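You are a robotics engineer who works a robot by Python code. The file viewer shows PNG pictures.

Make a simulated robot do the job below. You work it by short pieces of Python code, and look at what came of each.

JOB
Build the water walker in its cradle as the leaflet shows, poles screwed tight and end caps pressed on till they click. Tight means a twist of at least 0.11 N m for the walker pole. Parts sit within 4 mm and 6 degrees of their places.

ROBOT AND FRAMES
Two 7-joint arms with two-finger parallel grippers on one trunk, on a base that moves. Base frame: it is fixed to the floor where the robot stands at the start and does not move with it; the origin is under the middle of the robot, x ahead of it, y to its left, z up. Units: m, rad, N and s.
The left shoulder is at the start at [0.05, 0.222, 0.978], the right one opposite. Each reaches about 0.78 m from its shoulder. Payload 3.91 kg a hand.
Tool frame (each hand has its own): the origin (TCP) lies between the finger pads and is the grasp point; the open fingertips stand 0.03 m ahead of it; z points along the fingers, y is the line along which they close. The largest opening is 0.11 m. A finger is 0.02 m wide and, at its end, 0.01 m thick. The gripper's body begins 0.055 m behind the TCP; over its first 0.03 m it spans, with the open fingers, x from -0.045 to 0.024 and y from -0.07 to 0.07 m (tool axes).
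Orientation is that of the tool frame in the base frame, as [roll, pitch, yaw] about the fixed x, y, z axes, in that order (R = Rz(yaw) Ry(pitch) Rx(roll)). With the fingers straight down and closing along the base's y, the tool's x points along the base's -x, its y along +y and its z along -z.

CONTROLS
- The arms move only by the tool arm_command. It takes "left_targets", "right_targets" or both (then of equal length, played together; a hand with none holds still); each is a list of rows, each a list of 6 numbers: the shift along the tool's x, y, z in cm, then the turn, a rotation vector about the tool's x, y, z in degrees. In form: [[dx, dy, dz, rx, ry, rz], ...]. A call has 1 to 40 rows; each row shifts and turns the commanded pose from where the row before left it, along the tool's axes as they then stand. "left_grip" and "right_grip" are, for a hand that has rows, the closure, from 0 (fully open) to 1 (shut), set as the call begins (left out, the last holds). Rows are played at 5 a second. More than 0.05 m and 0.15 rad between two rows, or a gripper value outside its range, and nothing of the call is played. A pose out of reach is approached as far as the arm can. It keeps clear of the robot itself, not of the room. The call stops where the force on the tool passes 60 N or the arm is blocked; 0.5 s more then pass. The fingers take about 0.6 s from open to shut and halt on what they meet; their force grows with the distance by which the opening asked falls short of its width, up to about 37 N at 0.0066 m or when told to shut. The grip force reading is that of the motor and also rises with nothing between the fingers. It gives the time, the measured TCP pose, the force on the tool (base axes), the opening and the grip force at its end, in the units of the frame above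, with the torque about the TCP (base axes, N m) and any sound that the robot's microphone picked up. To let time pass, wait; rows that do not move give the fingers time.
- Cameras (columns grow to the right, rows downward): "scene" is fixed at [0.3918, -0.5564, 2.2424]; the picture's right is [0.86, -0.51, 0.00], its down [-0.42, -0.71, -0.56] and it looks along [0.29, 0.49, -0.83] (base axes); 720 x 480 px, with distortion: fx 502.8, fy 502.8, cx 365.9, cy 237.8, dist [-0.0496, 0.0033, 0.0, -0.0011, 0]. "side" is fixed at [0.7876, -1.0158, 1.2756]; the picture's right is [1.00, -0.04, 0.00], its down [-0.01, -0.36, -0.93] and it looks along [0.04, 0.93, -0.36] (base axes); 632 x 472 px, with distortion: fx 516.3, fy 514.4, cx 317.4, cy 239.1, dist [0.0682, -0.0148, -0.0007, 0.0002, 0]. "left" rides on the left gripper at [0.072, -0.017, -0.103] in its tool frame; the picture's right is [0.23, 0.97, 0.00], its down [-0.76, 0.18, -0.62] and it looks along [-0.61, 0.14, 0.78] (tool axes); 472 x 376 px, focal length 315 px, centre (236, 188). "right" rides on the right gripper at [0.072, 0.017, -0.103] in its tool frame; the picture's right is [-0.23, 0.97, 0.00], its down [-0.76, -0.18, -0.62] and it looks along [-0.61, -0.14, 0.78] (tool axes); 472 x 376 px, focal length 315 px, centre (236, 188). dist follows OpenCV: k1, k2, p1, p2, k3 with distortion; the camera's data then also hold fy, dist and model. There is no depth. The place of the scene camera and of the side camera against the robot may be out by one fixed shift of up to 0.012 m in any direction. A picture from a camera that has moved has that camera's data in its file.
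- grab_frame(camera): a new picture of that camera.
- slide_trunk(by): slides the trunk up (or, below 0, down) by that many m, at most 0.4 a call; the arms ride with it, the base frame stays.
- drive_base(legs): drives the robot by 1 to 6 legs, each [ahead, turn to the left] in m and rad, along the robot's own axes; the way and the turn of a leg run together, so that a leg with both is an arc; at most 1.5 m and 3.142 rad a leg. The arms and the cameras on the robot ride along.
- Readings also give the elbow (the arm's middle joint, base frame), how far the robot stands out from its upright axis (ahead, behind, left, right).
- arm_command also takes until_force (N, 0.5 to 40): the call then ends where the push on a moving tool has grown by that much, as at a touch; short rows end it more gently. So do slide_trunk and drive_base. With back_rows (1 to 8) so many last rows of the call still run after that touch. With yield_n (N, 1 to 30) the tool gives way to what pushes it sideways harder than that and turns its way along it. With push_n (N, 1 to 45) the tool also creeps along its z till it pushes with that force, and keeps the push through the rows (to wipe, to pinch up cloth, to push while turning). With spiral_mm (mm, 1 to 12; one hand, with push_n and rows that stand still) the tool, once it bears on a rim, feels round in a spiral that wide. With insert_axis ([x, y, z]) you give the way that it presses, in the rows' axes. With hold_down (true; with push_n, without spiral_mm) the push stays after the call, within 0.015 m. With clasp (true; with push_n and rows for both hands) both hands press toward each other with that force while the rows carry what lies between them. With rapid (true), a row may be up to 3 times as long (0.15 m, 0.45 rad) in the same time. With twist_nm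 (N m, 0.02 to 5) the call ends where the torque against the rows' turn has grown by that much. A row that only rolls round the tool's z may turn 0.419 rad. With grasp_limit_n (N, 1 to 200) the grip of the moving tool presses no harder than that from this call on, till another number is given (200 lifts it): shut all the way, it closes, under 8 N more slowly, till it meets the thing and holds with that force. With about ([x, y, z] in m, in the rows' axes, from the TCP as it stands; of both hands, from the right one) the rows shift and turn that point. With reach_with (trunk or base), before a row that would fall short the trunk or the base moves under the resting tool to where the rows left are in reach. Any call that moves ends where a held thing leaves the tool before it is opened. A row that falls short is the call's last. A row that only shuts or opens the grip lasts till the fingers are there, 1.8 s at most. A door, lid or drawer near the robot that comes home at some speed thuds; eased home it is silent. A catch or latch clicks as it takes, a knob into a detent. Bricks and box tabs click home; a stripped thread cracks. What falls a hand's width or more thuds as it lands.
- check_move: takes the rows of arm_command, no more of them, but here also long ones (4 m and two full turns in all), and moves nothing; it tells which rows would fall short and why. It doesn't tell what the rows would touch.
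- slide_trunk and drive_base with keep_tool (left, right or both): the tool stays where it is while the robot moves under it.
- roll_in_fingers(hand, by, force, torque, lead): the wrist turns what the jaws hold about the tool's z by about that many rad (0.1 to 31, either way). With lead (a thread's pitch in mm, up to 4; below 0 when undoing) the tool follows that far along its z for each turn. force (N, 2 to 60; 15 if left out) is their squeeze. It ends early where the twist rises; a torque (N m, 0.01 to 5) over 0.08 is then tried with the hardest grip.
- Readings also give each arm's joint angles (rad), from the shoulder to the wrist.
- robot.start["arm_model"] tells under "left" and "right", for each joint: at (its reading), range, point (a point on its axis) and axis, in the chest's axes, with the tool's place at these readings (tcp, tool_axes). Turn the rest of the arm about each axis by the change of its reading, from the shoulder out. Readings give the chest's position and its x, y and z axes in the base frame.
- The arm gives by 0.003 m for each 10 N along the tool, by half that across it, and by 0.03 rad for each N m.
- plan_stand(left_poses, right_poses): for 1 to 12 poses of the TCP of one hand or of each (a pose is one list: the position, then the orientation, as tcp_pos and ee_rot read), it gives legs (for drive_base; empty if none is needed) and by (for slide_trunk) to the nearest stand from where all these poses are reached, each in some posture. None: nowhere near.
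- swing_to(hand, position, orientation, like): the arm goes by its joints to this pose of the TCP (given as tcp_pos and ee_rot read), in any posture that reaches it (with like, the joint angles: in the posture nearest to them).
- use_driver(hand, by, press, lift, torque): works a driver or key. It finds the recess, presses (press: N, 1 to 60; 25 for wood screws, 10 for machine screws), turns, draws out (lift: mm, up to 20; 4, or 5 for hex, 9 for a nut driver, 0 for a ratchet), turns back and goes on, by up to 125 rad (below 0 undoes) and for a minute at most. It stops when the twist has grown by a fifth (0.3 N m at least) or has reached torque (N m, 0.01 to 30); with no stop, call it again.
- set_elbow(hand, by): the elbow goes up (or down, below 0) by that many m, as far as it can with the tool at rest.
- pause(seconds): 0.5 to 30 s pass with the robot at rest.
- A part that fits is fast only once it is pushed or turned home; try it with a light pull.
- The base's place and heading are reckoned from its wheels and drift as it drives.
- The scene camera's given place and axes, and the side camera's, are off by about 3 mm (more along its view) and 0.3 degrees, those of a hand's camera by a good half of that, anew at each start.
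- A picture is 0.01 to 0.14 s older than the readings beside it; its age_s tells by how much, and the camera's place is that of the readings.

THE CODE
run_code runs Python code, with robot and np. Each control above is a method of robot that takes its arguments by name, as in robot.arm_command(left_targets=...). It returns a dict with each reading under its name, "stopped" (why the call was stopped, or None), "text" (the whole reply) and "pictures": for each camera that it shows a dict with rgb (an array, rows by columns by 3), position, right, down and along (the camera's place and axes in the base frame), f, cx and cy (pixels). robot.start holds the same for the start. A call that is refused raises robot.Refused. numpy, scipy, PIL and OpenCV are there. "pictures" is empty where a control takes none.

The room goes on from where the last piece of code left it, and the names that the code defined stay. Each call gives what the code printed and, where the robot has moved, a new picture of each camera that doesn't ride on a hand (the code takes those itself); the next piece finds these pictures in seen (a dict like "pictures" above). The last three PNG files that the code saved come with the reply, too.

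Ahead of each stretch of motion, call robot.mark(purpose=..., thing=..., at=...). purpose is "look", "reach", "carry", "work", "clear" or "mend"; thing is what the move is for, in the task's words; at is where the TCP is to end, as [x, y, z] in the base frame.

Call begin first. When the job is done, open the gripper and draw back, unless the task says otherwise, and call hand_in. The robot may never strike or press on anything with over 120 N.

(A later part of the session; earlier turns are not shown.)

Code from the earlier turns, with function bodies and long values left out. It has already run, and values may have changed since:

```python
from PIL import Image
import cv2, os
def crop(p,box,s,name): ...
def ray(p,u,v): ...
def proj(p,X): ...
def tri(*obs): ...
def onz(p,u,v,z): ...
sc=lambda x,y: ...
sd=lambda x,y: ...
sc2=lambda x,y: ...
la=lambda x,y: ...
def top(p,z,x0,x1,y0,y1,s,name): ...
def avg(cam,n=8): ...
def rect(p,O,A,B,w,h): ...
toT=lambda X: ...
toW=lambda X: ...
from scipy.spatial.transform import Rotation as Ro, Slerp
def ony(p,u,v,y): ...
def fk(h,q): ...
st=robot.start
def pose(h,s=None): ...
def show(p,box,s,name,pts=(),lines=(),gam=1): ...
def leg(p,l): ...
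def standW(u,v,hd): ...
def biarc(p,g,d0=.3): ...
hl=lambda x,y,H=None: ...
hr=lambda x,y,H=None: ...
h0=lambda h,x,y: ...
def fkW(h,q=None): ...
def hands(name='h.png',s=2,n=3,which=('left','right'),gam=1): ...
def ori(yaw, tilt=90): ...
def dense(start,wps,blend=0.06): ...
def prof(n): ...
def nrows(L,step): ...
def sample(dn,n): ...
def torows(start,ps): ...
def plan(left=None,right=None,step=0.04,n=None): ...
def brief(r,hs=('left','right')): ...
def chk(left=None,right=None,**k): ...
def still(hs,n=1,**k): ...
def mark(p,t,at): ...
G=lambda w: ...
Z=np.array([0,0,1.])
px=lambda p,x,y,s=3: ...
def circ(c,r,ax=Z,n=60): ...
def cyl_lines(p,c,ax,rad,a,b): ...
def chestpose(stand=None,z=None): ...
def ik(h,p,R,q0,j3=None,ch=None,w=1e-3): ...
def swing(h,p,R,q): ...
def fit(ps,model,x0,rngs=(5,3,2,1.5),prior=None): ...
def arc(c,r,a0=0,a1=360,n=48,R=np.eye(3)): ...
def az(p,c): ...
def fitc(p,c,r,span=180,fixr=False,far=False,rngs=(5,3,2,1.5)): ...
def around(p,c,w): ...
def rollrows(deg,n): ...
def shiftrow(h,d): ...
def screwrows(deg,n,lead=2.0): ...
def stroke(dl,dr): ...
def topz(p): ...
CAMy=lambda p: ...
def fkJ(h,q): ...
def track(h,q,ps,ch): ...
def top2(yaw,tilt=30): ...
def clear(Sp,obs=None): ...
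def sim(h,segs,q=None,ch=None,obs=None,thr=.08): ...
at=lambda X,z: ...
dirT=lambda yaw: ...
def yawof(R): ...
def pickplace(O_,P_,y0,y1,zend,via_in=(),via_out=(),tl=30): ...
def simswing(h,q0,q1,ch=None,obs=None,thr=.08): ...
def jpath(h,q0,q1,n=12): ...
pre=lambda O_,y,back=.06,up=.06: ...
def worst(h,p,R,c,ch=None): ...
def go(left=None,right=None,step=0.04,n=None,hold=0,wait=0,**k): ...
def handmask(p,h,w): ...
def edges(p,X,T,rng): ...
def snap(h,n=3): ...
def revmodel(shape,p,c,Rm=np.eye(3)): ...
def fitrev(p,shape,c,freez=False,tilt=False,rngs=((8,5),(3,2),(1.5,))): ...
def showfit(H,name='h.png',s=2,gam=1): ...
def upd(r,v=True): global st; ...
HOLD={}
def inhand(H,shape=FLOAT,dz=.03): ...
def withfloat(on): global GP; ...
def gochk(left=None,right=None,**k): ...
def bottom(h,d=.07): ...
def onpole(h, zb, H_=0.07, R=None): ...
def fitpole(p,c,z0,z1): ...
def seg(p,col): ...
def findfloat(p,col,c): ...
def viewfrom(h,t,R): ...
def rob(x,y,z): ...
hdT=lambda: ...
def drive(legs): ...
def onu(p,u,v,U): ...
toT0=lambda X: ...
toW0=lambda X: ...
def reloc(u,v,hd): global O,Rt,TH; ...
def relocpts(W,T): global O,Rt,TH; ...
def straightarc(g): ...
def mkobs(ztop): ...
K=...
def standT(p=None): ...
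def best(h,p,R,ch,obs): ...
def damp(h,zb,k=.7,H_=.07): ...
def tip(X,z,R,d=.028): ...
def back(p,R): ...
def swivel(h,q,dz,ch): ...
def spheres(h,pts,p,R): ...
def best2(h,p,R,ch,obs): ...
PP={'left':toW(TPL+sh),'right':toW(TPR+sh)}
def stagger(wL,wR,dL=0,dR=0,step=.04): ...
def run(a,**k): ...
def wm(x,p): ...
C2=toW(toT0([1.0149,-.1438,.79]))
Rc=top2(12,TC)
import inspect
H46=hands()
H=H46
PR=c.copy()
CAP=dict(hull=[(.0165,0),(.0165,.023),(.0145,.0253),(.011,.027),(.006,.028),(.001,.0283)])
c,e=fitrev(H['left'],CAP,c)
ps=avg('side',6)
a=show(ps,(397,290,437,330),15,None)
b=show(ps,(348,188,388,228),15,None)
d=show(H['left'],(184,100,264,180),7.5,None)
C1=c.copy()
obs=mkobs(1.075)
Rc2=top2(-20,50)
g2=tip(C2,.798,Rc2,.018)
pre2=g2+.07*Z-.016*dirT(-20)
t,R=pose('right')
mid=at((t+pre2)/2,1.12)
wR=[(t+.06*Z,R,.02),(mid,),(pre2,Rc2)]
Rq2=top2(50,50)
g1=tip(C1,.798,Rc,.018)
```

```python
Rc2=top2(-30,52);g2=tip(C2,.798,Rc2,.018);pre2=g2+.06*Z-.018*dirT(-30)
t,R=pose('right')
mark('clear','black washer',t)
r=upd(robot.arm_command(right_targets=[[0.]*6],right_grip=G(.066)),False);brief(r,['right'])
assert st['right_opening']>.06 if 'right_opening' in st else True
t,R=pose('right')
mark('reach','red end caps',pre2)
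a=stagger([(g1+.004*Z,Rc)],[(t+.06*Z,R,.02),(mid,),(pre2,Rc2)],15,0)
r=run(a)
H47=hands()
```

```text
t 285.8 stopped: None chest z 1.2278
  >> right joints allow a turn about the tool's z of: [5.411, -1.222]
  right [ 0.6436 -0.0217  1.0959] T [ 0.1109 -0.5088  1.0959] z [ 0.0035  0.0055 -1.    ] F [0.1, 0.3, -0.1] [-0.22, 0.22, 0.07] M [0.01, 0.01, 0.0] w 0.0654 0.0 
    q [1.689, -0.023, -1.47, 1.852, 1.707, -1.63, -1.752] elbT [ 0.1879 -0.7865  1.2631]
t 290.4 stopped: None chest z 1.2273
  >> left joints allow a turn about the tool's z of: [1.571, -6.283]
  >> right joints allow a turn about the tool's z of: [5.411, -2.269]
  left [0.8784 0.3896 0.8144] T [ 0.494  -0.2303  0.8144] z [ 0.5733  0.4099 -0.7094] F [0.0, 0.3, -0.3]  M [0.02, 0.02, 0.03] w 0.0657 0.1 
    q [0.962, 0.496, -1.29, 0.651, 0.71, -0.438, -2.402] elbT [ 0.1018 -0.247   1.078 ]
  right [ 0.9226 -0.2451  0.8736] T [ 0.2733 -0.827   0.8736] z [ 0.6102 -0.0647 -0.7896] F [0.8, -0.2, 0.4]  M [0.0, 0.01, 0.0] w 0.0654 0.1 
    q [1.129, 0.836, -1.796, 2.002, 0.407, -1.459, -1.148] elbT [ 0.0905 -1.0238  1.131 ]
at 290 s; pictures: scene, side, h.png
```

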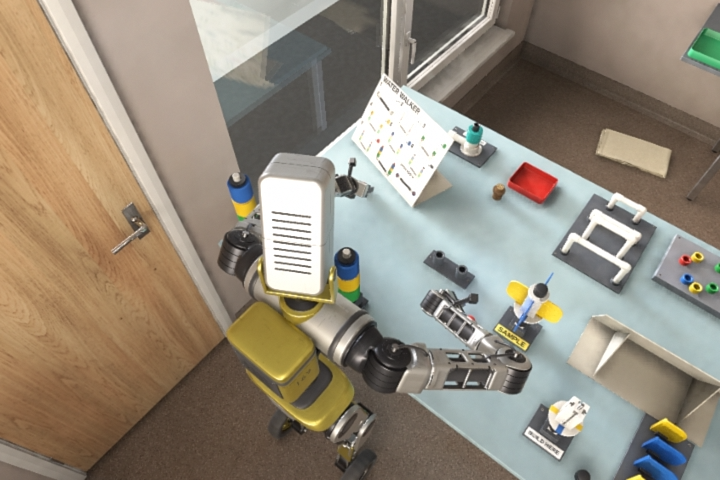

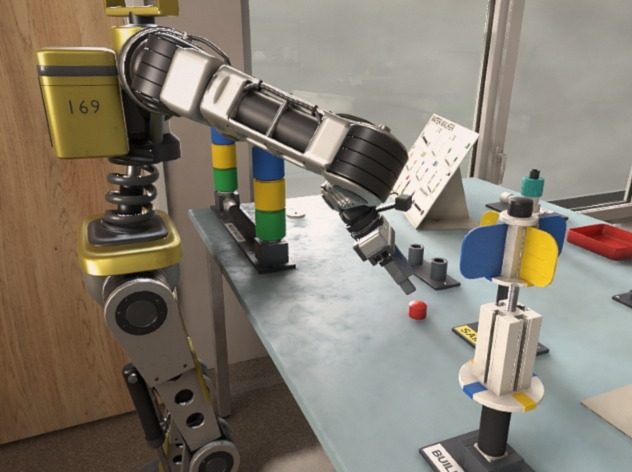

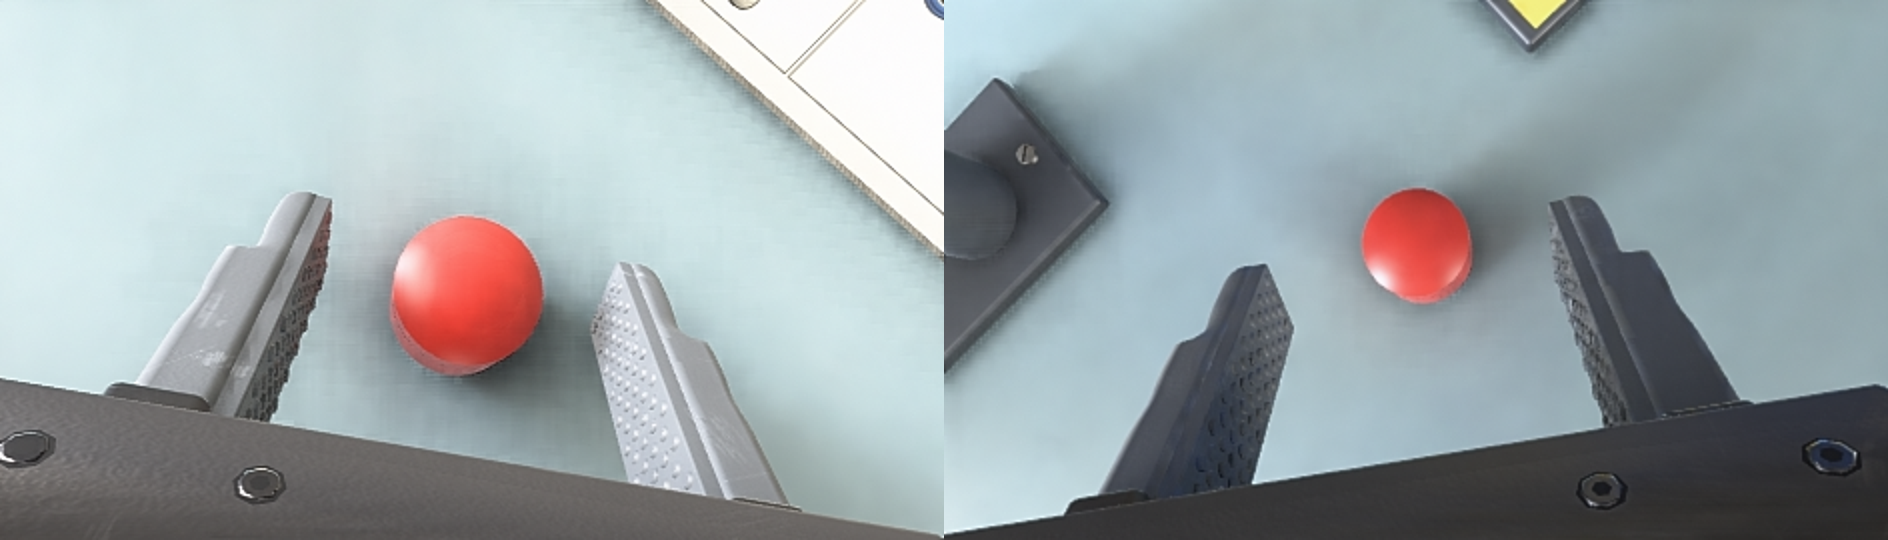

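```python
H=H47
def capshape(r,h,d=.005):return dict(hull=[(r,0),(r,h),(r*.85,h+d*.3),(r*.6,h+d*.66),(r*.3,h+d*.92)],rings=[(r,h)])
def capm(x,p):
    key=id(p)
    X0,T=MM[key]
    X=X0*[x[3]/.0165,x[3]/.0165,x[4]/.023]
    return x[:3]+X,T
PS=[H46['left'],H47['left']];x=np.r_[C1,.0165,.023]
for rg in((8,5),(3,2),(1.5,)):
    MM={id(p):revmodel(capshape(.0165,.023),p,x[:3]) for p in PS}
    x,e=fit(PS,capm,x,rg,[1,1,1,1,1]);print(x,e)
CAP=capshape(.0165,.023)
c1,e=fitrev(H['left'],CAP,C1);print(c1,e)
c=onz(*hr(1417,245,H),.8);c[2]=.779
c2,e=fitrev(H['right'],CAP,c);print(c2,e,C2)
for h,c in(('left',c1),('right',c2)):
    t,R=pose(h);print(R.T@(c+.019*Z-t))
showfit(H)
```

```text
[0.8875 0.3975 0.7865 0.016  0.0216] 0.2738752113487084
[0.8875 0.3975 0.7864 0.016  0.0218] 0.24883330413956345
[0.8875 0.3975 0.7864 0.016  0.0219] 0.2752756734778236
[0.8894 0.3978 0.779 ] 0.34540761319935986
[ 0.9576 -0.2458  0.779 ] 0.4987013480139214 [ 0.9531 -0.2479  0.79  ]
[-0.0019 -0.0003  0.0213]
[-0.0188 -0.0032  0.0811]
at 290 s; pictures: h.png
```

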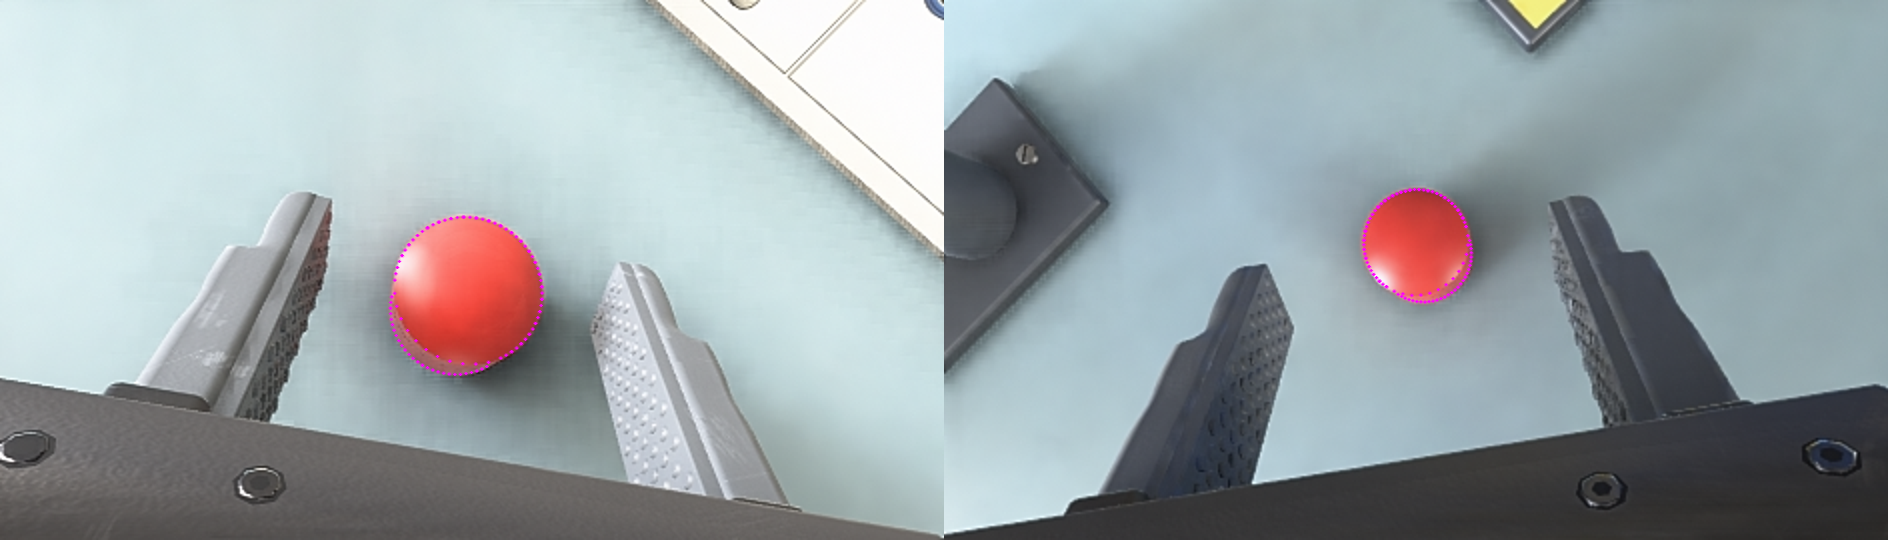

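```python
C1=c1.copy();C2=c2.copy()
g2=tip(C2,.7995,Rc2,.019);g1=tip(C1,.7995,Rc,.019)
mark('reach','red end caps',g2)
r=go(right=[(g2+.03*Z-.004*dirT(-30),Rc2),(g2,Rc2)],step=.02)
assert r['stopped'] is None
H48=hands(which=('right',));c2,e=fitrev(H48['right'],CAP,C2);print(c2,e);assert np.linalg.norm(c2-C2)<.004
g2=tip(c2,.7995,Rc2,.019)
r=go(left=[(g1,Rc)],right=[(g2,Rc2)],n=1,hold=5,left_grip=1.,right_grip=1.,grasp_limit_n=200)
GRASP={h:pose(h) for h in('left','right')}
H49=hands()
```

```text
t 291.9 stopped: None chest z 1.2273
  >> right joints allow a turn about the tool's z of: [5.411, -2.269]
  right [ 0.948  -0.2435  0.8148] T [ 0.2972 -0.836   0.8148] z [ 0.6123 -0.0613 -0.7883] F [0.1, -0.5, -0.3]  M [0.0, 0.01, 0.05] w 0.0654 0.1 
    q [1.04, 0.763, -1.815, 1.766, 0.335, -1.293, -1.136] elbT [ 0.0933 -1.0065  1.1066]
[ 0.9585 -0.2451  0.779 ] 0.6110549854162989
t 293.2 stopped: None chest z 1.2273
  >> left joints allow a turn about the tool's z of: [1.571, -6.283]
  >> right joints allow a turn about the tool's z of: [5.411, -2.269]
  left [0.8781 0.389  0.8139] T [ 0.4935 -0.2308  0.8139] z [ 0.5709  0.4243 -0.7029] F [0.3, 0.2, 1.6] [-0.13, -0.19, 2.28] M [-0.06, 0.05, 0.01] w 0.0325 36.7 
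    q [0.956, 0.487, -1.286, 0.642, 0.667, -0.436, -2.36] elbT [ 0.1013 -0.2478  1.0753]
  right [ 0.9463 -0.2452  0.815 ] T [ 0.2948 -0.8369  0.815 ] z [ 0.6118 -0.0621 -0.7886] F [0.2, 0.3, 0.5] [-0.05, 0.1, -0.13] M [0.0, -0.01, -0.03] w 0.0324 37.0 
    q [1.037, 0.766, -1.813, 1.773, 0.333, -1.3, -1.127] elbT [ 0.0921 -1.0069  1.1073]
at 293 s; pictures: scene, side, h.png
```

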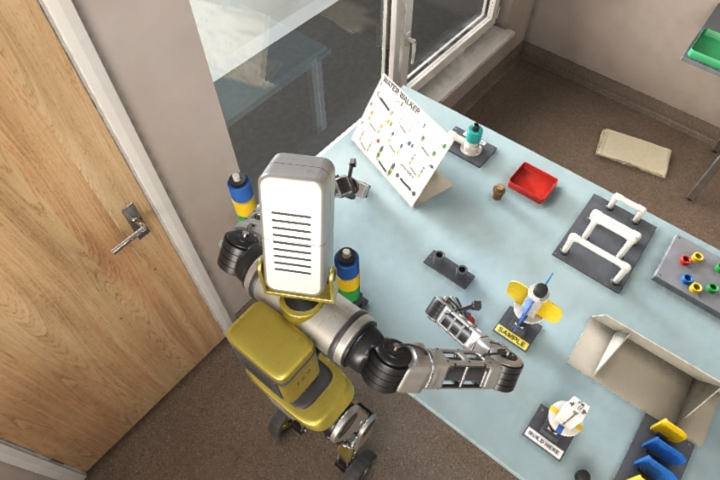

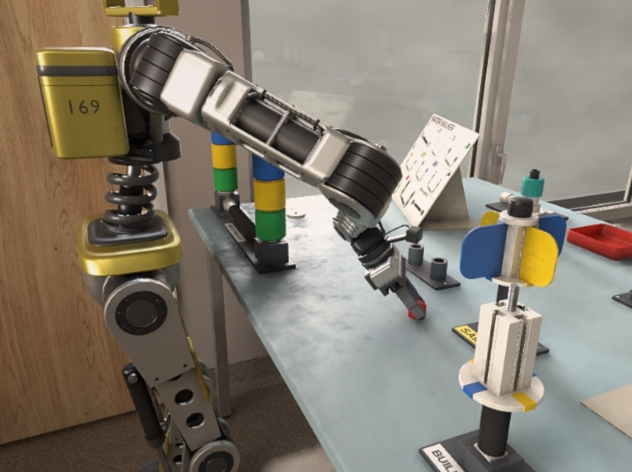

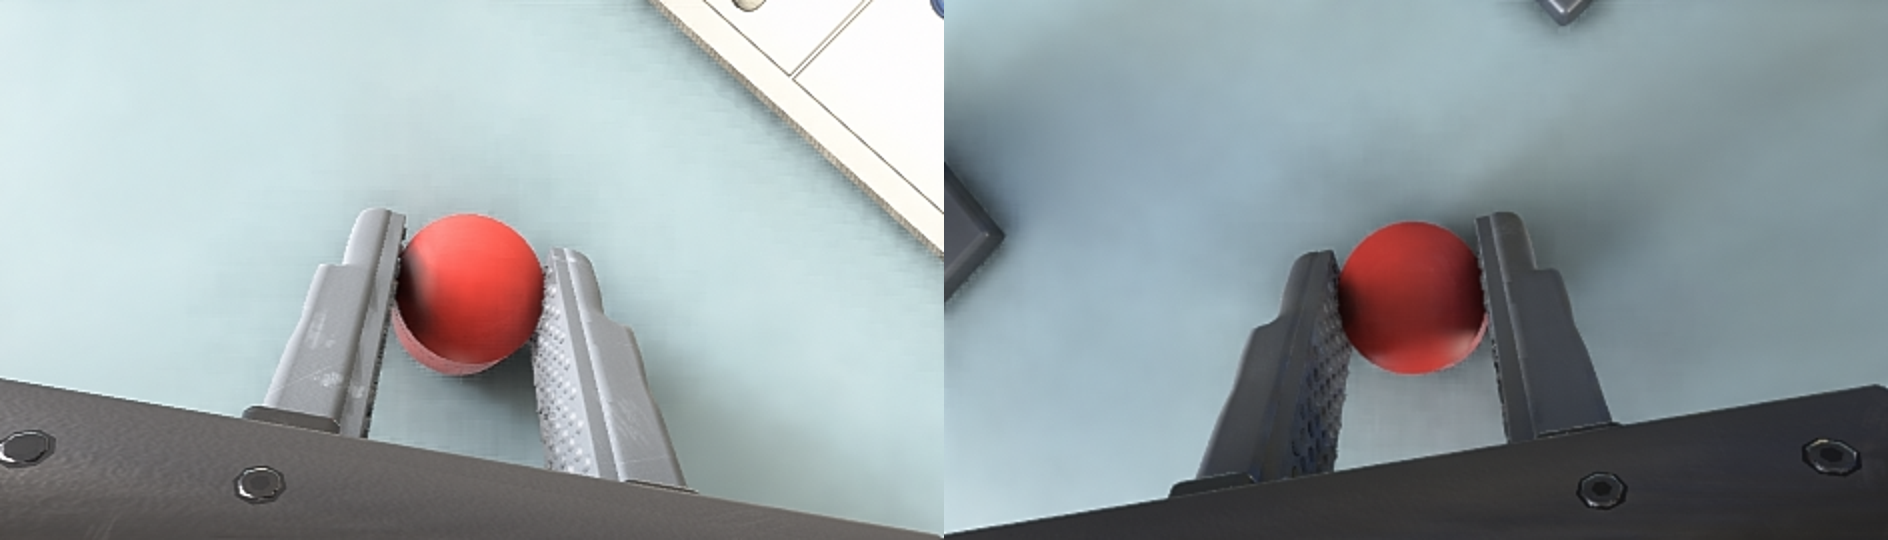

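```python
H=H49
CAP=capshape(.017,.023)
for h,c0 in(('left',C1),('right',c2)):
    t,R=pose(h);c,e=fitrev(H[h],CAP,c0,freez=True,rngs=((4,2),(1.5,)));print(h,c,e);H[h].pop('fit')
    c,e=fitrev(H[h],CAP,at(c0,.779),rngs=((4,2),(1.5,)));print(h,c,e)
    HOLD[h]=(R.T@(c+.023*Z-t),R.T@Z)
HC=.023;print(HOLD);showfit(H)
RqL=top2(38,45);RqR=top2(50,52)
def capat(h,X,zb,R):
    a=R@HOLD[h][1];R=Ro.from_rotvec(np.cross(a,Z)).as_matrix()@R
    return at(X,zb+HC)-R@HOLD[h][0],R
aL=capat('left',PP['left']+.021*dirT(38),1.109,RqL);aR=capat('right',PP['right']-.032*dirT(50),1.109,RqR)
tl,Rl=pose('left');tr,Rr=pose('right')
wL=[(tl+.08*Z,),(toW([.3,-.15,1.15]),),aL];wR=[(tr+.08*Z-.02*dirT(-30),),(at(mid,1.14),),aR]
sim('left',[('carry',wL),('on',[capat('left',PP['left'],1.095,RqL),capat('left',PP['left'],1.07,RqL)]),('up',[capat('left',PP['left'],1.16,RqL)])],obs=obs)
sim('right',[('carry',wR),('on',[capat('right',PP['right'],1.095,RqR),capat('right',PP['right'],1.07,RqR)]),('up',[capat('right',PP['right'],1.16,RqR)])],obs=obs)
for h,a in(('left',aL),('right',aR)):
    t,R=pose(h);X=t+R@(a[1].T@(PP[h]-a[0]));print(h,proj(H[h],X)*2)
print(robot.check_move(**plan(wL,wR))['text'])
```

```text
left [0.89   0.3976 0.7773] 0.01614665283321539
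left [0.8896 0.3973 0.779 ] 0.0007651716226208382
right [ 0.9573 -0.2459  0.7772] 0.002474063766994744
right [ 0.9569 -0.2461  0.779 ] 0.16306504570591387
{'left': (array([0.0015, 0.0002, 0.0185]), array([ 0.7113, -0.0021, -0.7029])), 'right': (array([ 0.0005, -0.0002,  0.0168]), array([ 0.6149, -0.0019, -0.7886]))}
l carry n 20 err 0.000 dq 0.09 q [ 1.28  2.24 -1.21  2.34  1.16 -1.01 -2.18] elb [-0.29 -0.14  1.28] {'PL.arm': 0.037, 'PL.hand': 0.046, 'GL.arm': 0.024, 'GL.hand': 0.046}
l on n 4 err 0.000 dq 0.04 q [ 1.3   2.29 -1.39  2.43  0.99 -0.92 -2.08] elb [-0.3  -0.15  1.28] {'PL.hand': 0.037, 'GL.hand': 0.017}
l up n 4 err 0.000 dq 0.08 q [ 1.28  2.3  -1.    2.36  1.38 -1.12 -2.27] elb [-0.3  -0.15  1.29] {'PL.hand': 0.037, 'GL.hand': 0.019}
r carry n 24 err 0.000 dq 0.09 q [ 1.78  0.23 -1.38  2.46  1.23 -1.46 -1.69] elb [ 0.18 -0.86  1.29] {'PR.hand': 0.027, 'GR.hand': 0.04, 'rotor.hand': 0.024, 'cup2.hand': 0.076}
r on n 4 err 0.000 dq 0.04 q [ 1.7   0.18 -1.53  2.37  1.05 -1.4  -1.72] elb [ 0.19 -0.85  1.27] {'PR.hand': 0.035, 'GR.hand': 0.015}
r up n 4 err 0.000 dq 0.07 q [ 1.86  0.2  -1.27  2.28  1.38 -1.46 -1.83] elb [ 0.18 -0.85  1.32] {'PR.hand': 0.035, 'GR.hand': 0.017}
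left [[435.2245 395.3393]]
right [[468.2969 203.2833]]
every row is in reach
at 293 s; pictures: scene, side, h.png
```

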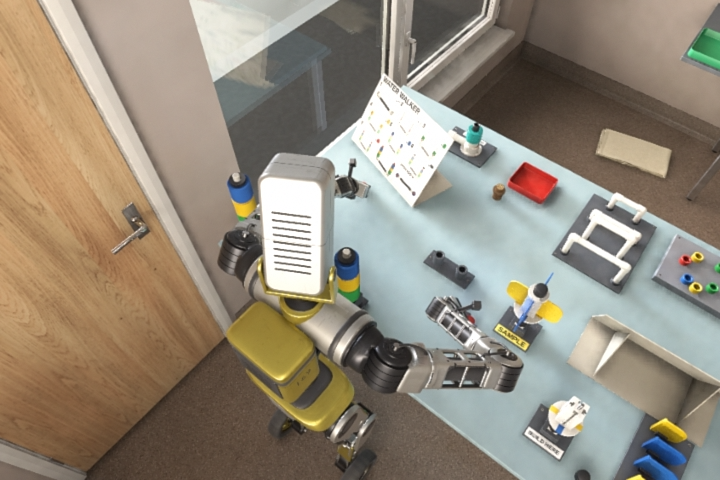

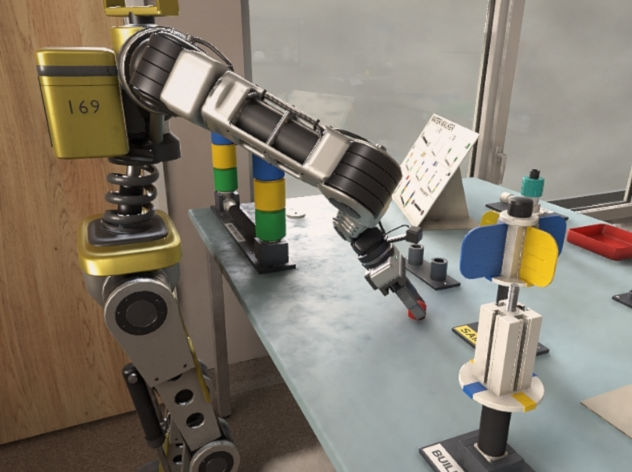

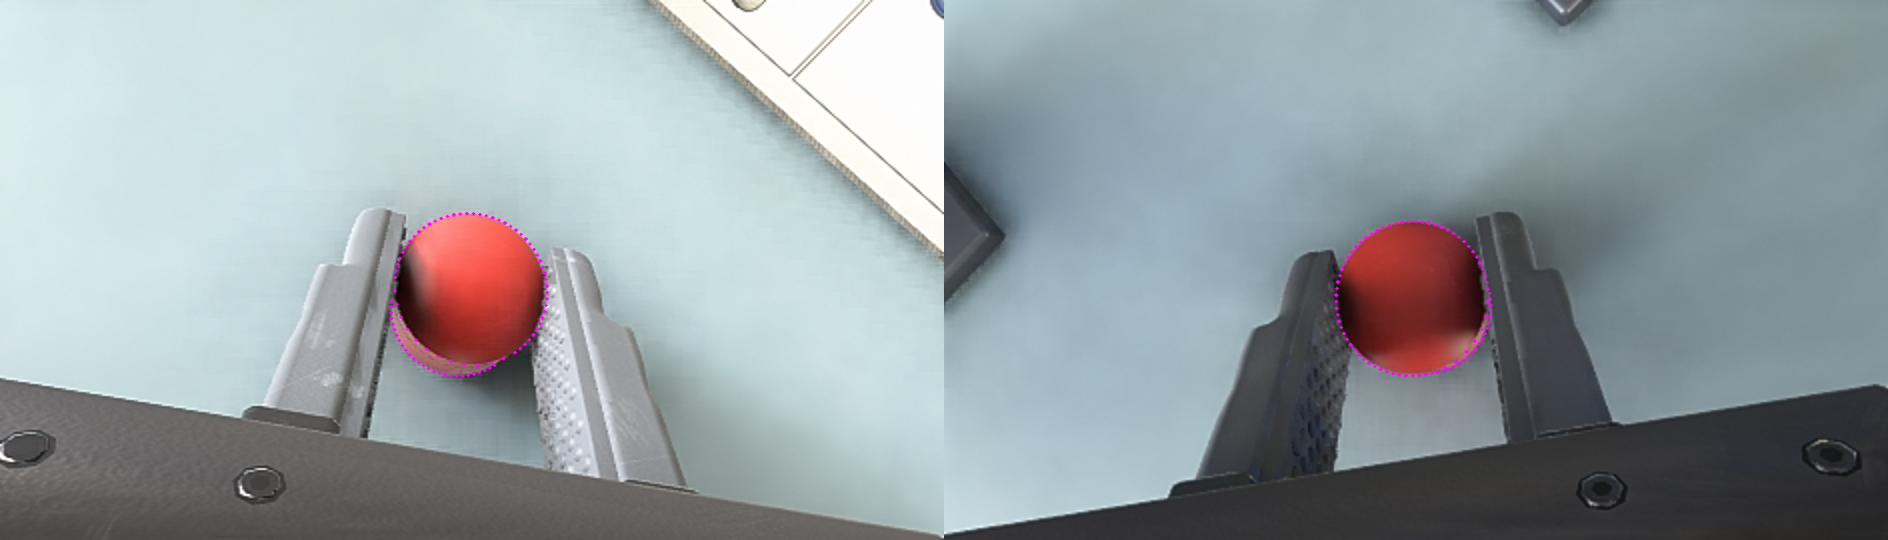

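```python
RqR=top2(55,52);aR=capat('right',PP['right']-.032*dirT(55),1.109,RqR)
wR=[(tr+.08*Z-.02*dirT(-30),),(at(mid,1.145),),aR]
sim('right',[('carry',wR)],obs=obs)
mark('carry','red end caps',aL[0])
r=gochk(left=wL,right=wR)
H50=hands()
```

```text
r carry n 24 err 0.000 dq 0.10 q [ 1.76  0.29 -1.38  2.47  1.24 -1.39 -1.82] elb [ 0.18 -0.88  1.29] {'PR.hand': 0.029, 'GR.hand': 0.042, 'rotor.hand': 0.024, 'cup2.hand': 0.076}
t 298.4 stopped: None chest z 1.2283
  >> left joints allow a turn about the tool's z of: [0.873, -5.411]
  >> right joints allow a turn about the tool's z of: [5.061, -1.396]
  left [0.4612 0.383  1.1452] T [ 0.111  -0.0649  1.1452] z [ 0.3272  0.6261 -0.7078] F [0.0, 0.9, 0.8]  M [0.01, 0.0, 0.01] w 0.0325 36.9 
    q [1.29, 2.227, -1.21, 2.342, 1.164, -1.028, -2.176] elbT [-0.2826 -0.1321  1.2835]
  right [ 0.6356 -0.0636  1.1424] T [ 0.0863 -0.5436  1.1424] z [ 0.1145  0.6067 -0.7867] F [0.0, -0.7, 0.7]  M [-0.05, 0.0, -0.02] w 0.0324 36.6 
    q [1.951, 0.311, -1.522, 2.477, 1.26, -1.206, -1.745] elbT [ 0.1647 -0.886   1.3389]
at 298 s; pictures: scene, side, h.png
```

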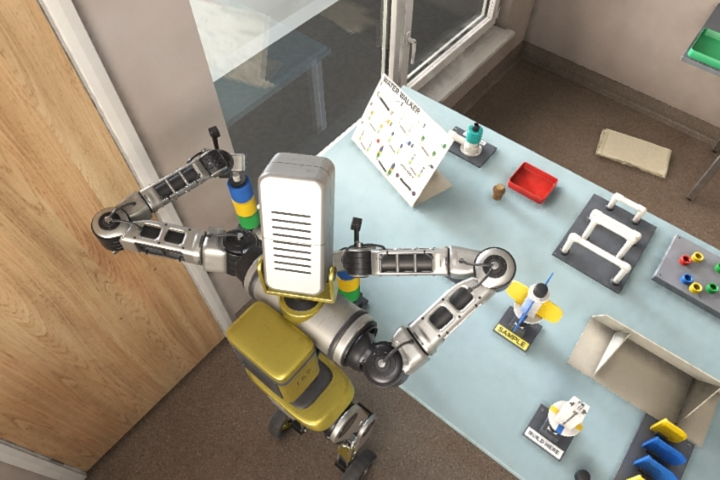

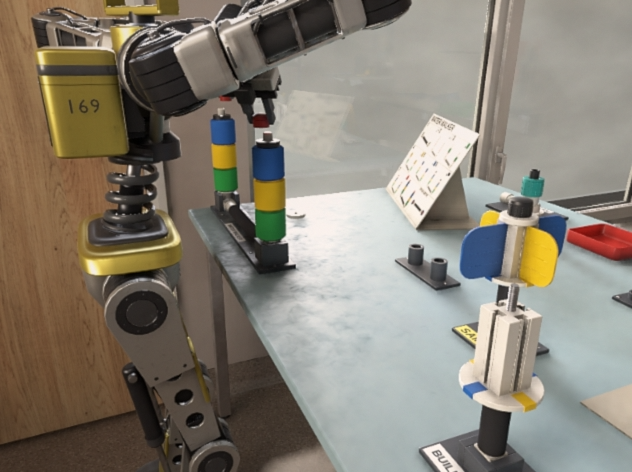

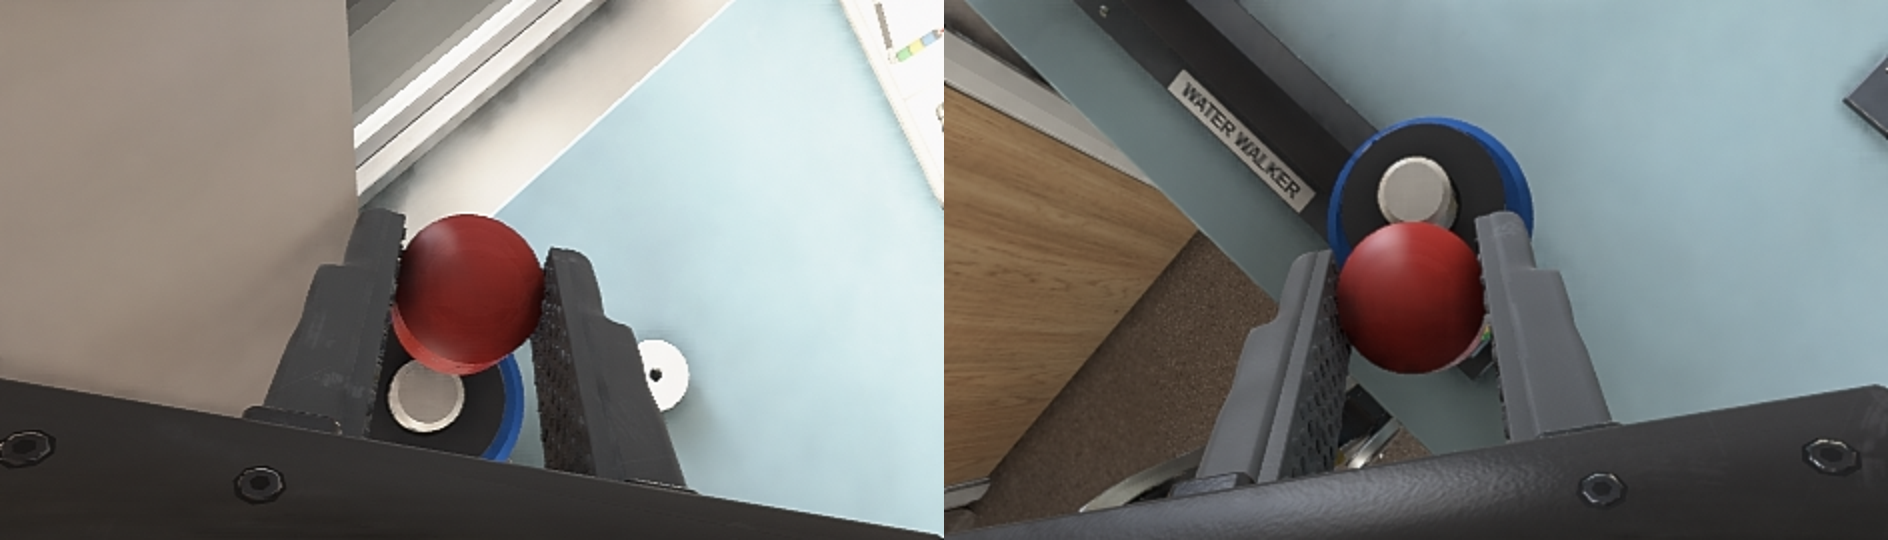

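```python
H=H50
PT2=dict(hull=[(.0105,-.002),(.0104,-.0019)],rings=[(.0086,0)])
ims=[]
PN={}
for h,o in(('left',hl(426,396,H)),('right',hr(1413,190,H))):
    c=onz(*o,1.089);print(h,'px',c)
    p=H[h]
    # mask out the part hidden by the cap
    def mod(y,p):
        X1,T1=arc([0,0,-.002],.0105,0,355,72);X2,T2=arc([0,0,0],.0086,0,355,72)
        return (y+np.vstack([X1,X2]))[K],np.vstack([T1,T2])[K]
    K=slice(None);U=proj(p,mod(c,p)[0]);rgb=p['rgb'].astype(float);red=cv2.dilate((rgb[...,0]>1.8*rgb[...,1]+10).astype(np.uint8),np.ones((7,7)))
    K=np.array([red[int(round(v)),int(round(u))]==0 for u,v in U])
    if h=='right':K&=~((np.arange(144)<72)&((U-U.mean(0))@[1,1]>8))
    c,e=fit([p],mod,c,(2,1.5,1.5),[1,1,1e-5]);PN[h]=c;print(h,c,e,'old',PP[h],'bottom',bottom(h,HC))
    ims.append(show(p,(176,70,296,230),6,None,lines=[circ(c,.0086),circ(c-.002*Z,.0105),circ(bottom(h,0),.017)]))
Image.fromarray(np.hstack(ims)).save('h.png')
```

```text
left px [0.4555 0.3773 1.089 ]
left [0.4562 0.378  1.089 ] 0.26649216273495857 old [0.4552 0.3768 1.089 ] bottom [0.4678 0.3952 1.1102]
right px [ 0.645  -0.0185  1.089 ]
right [ 0.6447 -0.0187  1.089 ] 0.23896061650822076 old [ 0.6437 -0.0208  1.089 ] bottom [ 0.6374 -0.0529  1.1064]
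at 298 s; pictures: h.png
```

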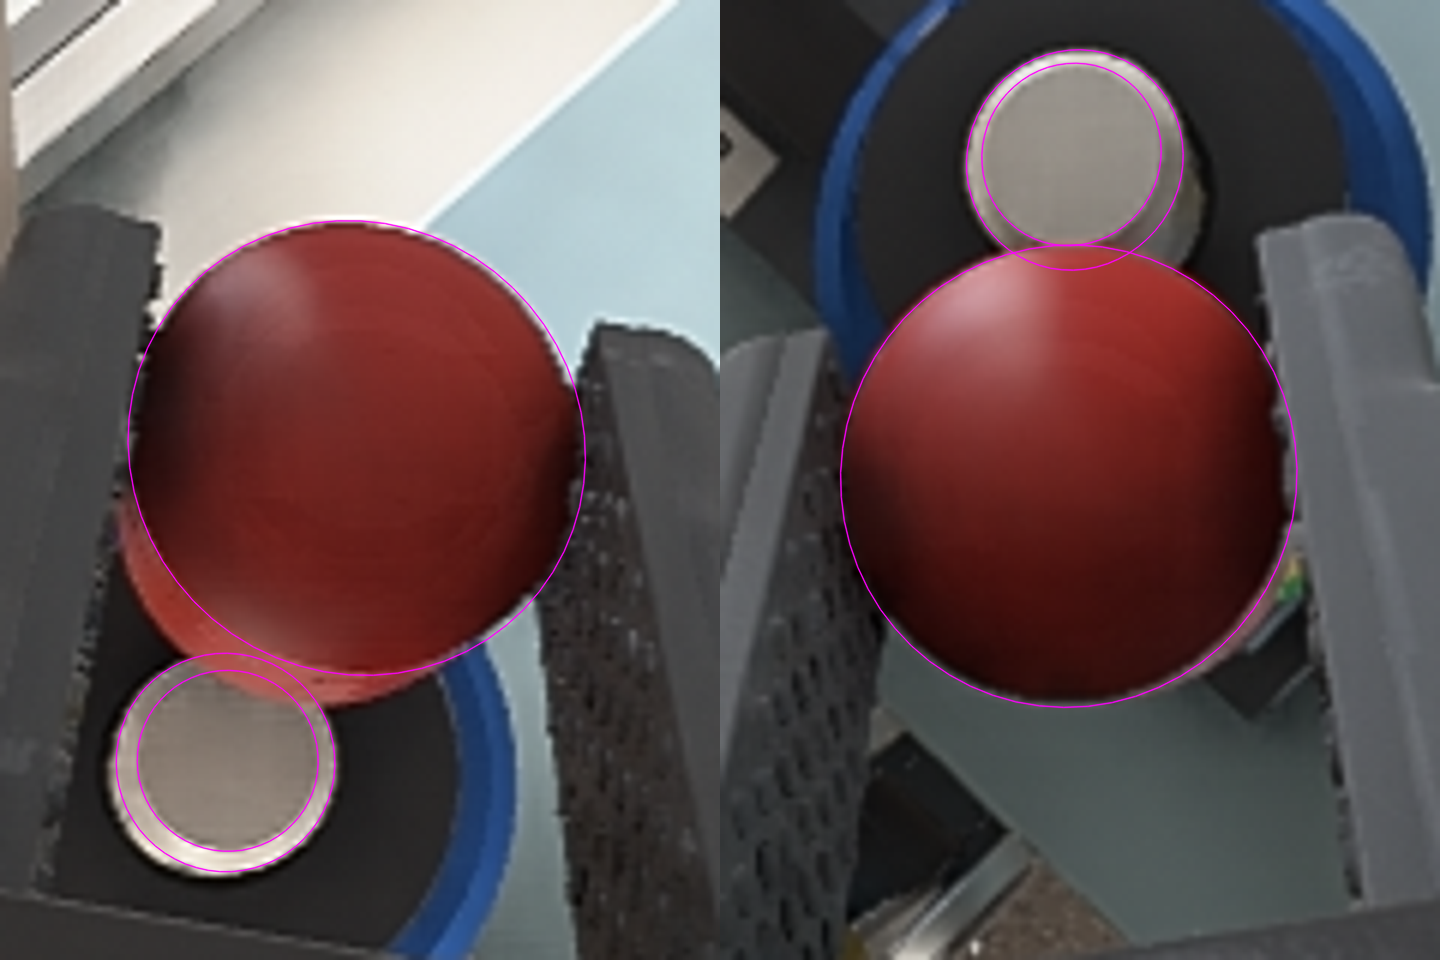

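```python
PP['left']=np.array([.4557,.3775,1.089]);PP['right']=np.array([.6445,-.0191,1.089])
W={h:[capat(h,PP[h],1.103,pose(h)[1])+(.008,),capat(h,PP[h],1.0935,pose(h)[1])] for h in PP}
mark('carry','red end caps',W['left'][-1][0])
r=gochk(left=W['left'],right=W['right'],step=.008)
for h in PP:print(h,bottom(h,HC)-PP[h],pose(h)[1]@HOLD[h][1])
H51=hands()
ps=avg('side',6);show(ps,(190,85,300,160),12,'s.png');
```

```text
t 300.5 stopped: None chest z 1.2269
  >> left joints allow a turn about the tool's z of: [1.396, -5.76]
  >> right joints allow a turn about the tool's z of: [5.236, -2.443]
  left [0.4491 0.3671 1.126 ] T [ 0.0934 -0.0743  1.126 ] z [ 0.3289  0.6342 -0.6997] F [0.0, -0.2, 0.4]  M [0.01, 0.0, 0.01] w 0.0325 36.8 
    q [1.316, 2.297, -1.304, 2.424, 1.084, -0.977, -2.135] elbT [-0.2999 -0.1471  1.2733]
  right [ 0.6421 -0.0297  1.1304] T [ 0.1062 -0.5154  1.1304] z [ 0.1155  0.6064 -0.7868] F [0.4, 0.3, -0.4]  M [0.01, 0.0, -0.03] w 0.0324 36.7 
    q [1.911, 0.239, -1.578, 2.363, 1.197, -1.178, -1.782] elbT [ 0.1701 -0.865   1.3248]
left [0.0002 0.0023 0.0021] [-0.0011 -0.0044  1.    ]
right [-0.0005  0.0001  0.0055] [-0.0021 -0.0026  1.    ]
at 301 s; pictures: scene, side, h.png, s.png
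```

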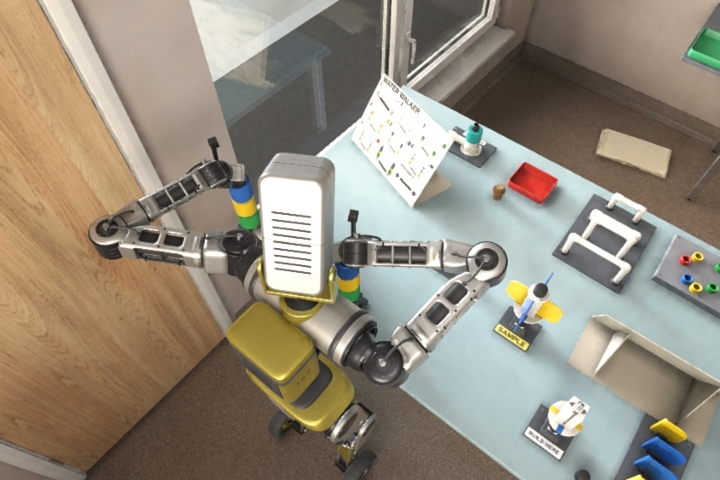

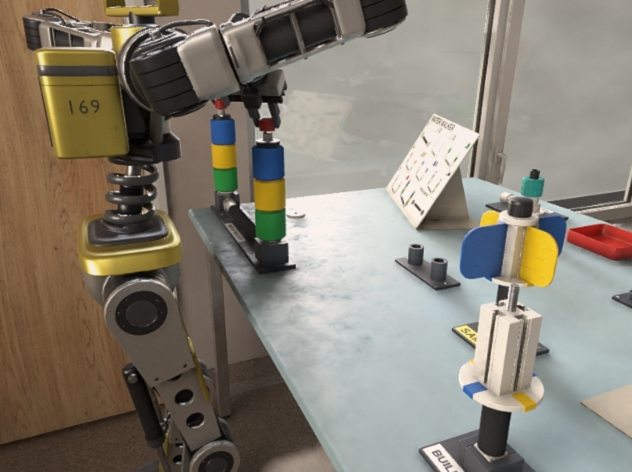

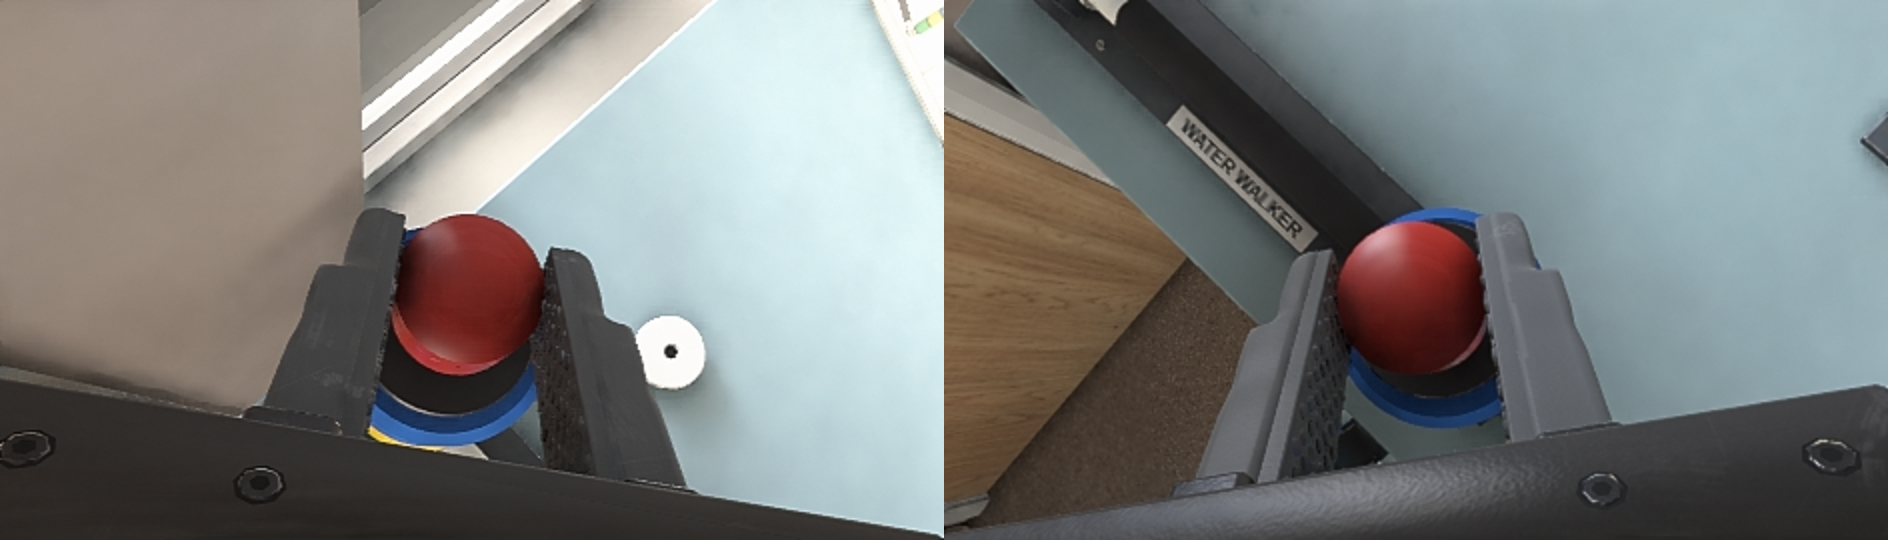

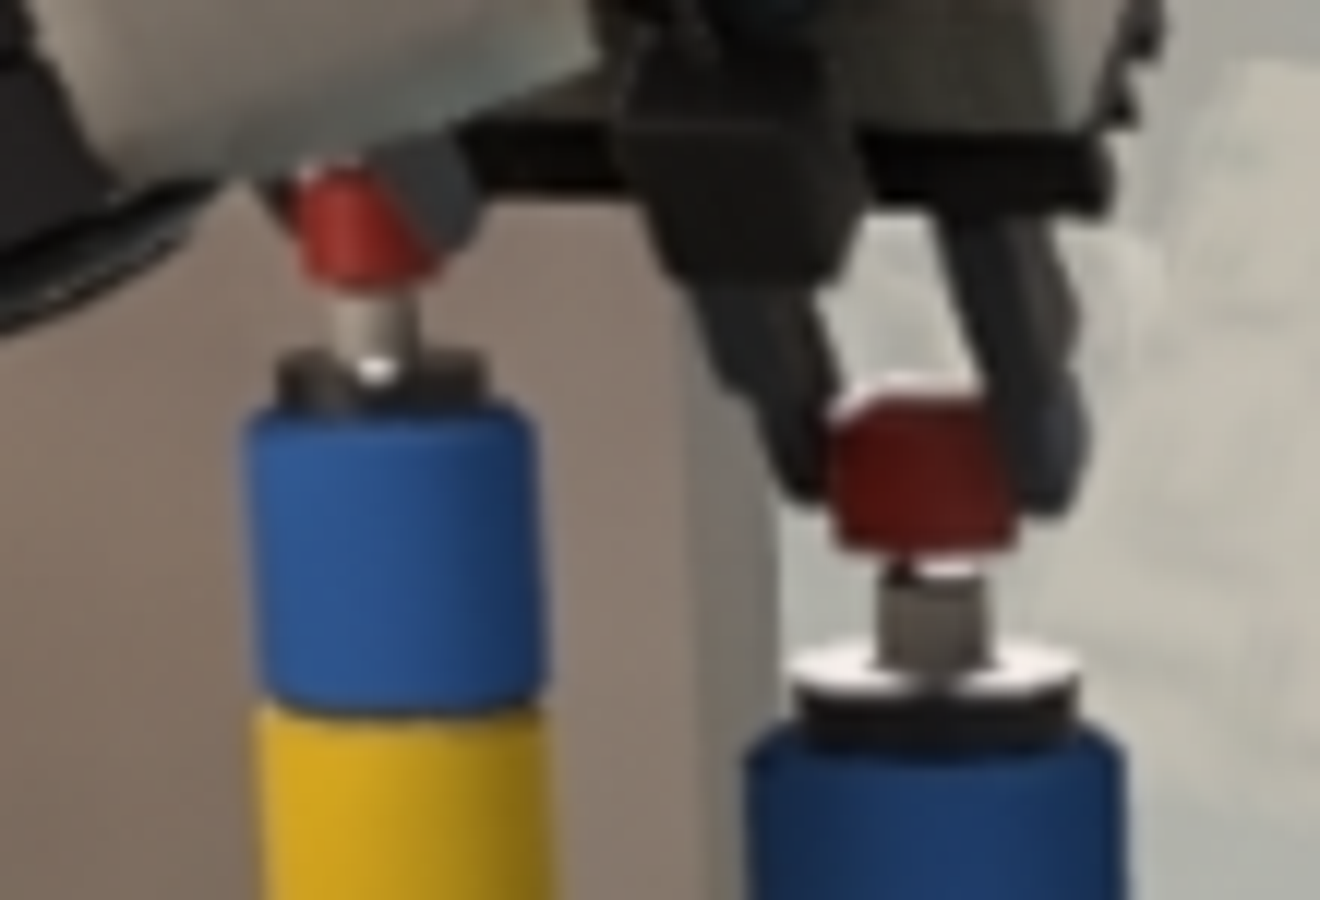

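```python
ims=[];WC={}
for h in('left','right'):
    p=H50[h];c=at(PP[h],1.073)
    WC[h]=c
rows=[]
for Hh in(H50,H51):
    rows.append(np.hstack([show(Hh[h],(166,50,306,230),5,None,gam=.6,lines=[circ(WC[h],.026),circ(at(WC[h],1.057),.035)]) for h in('left','right')]))
Image.fromarray(np.vstack(rows)).save('h.png')
```

```text
at 301 s; pictures: h.png
```

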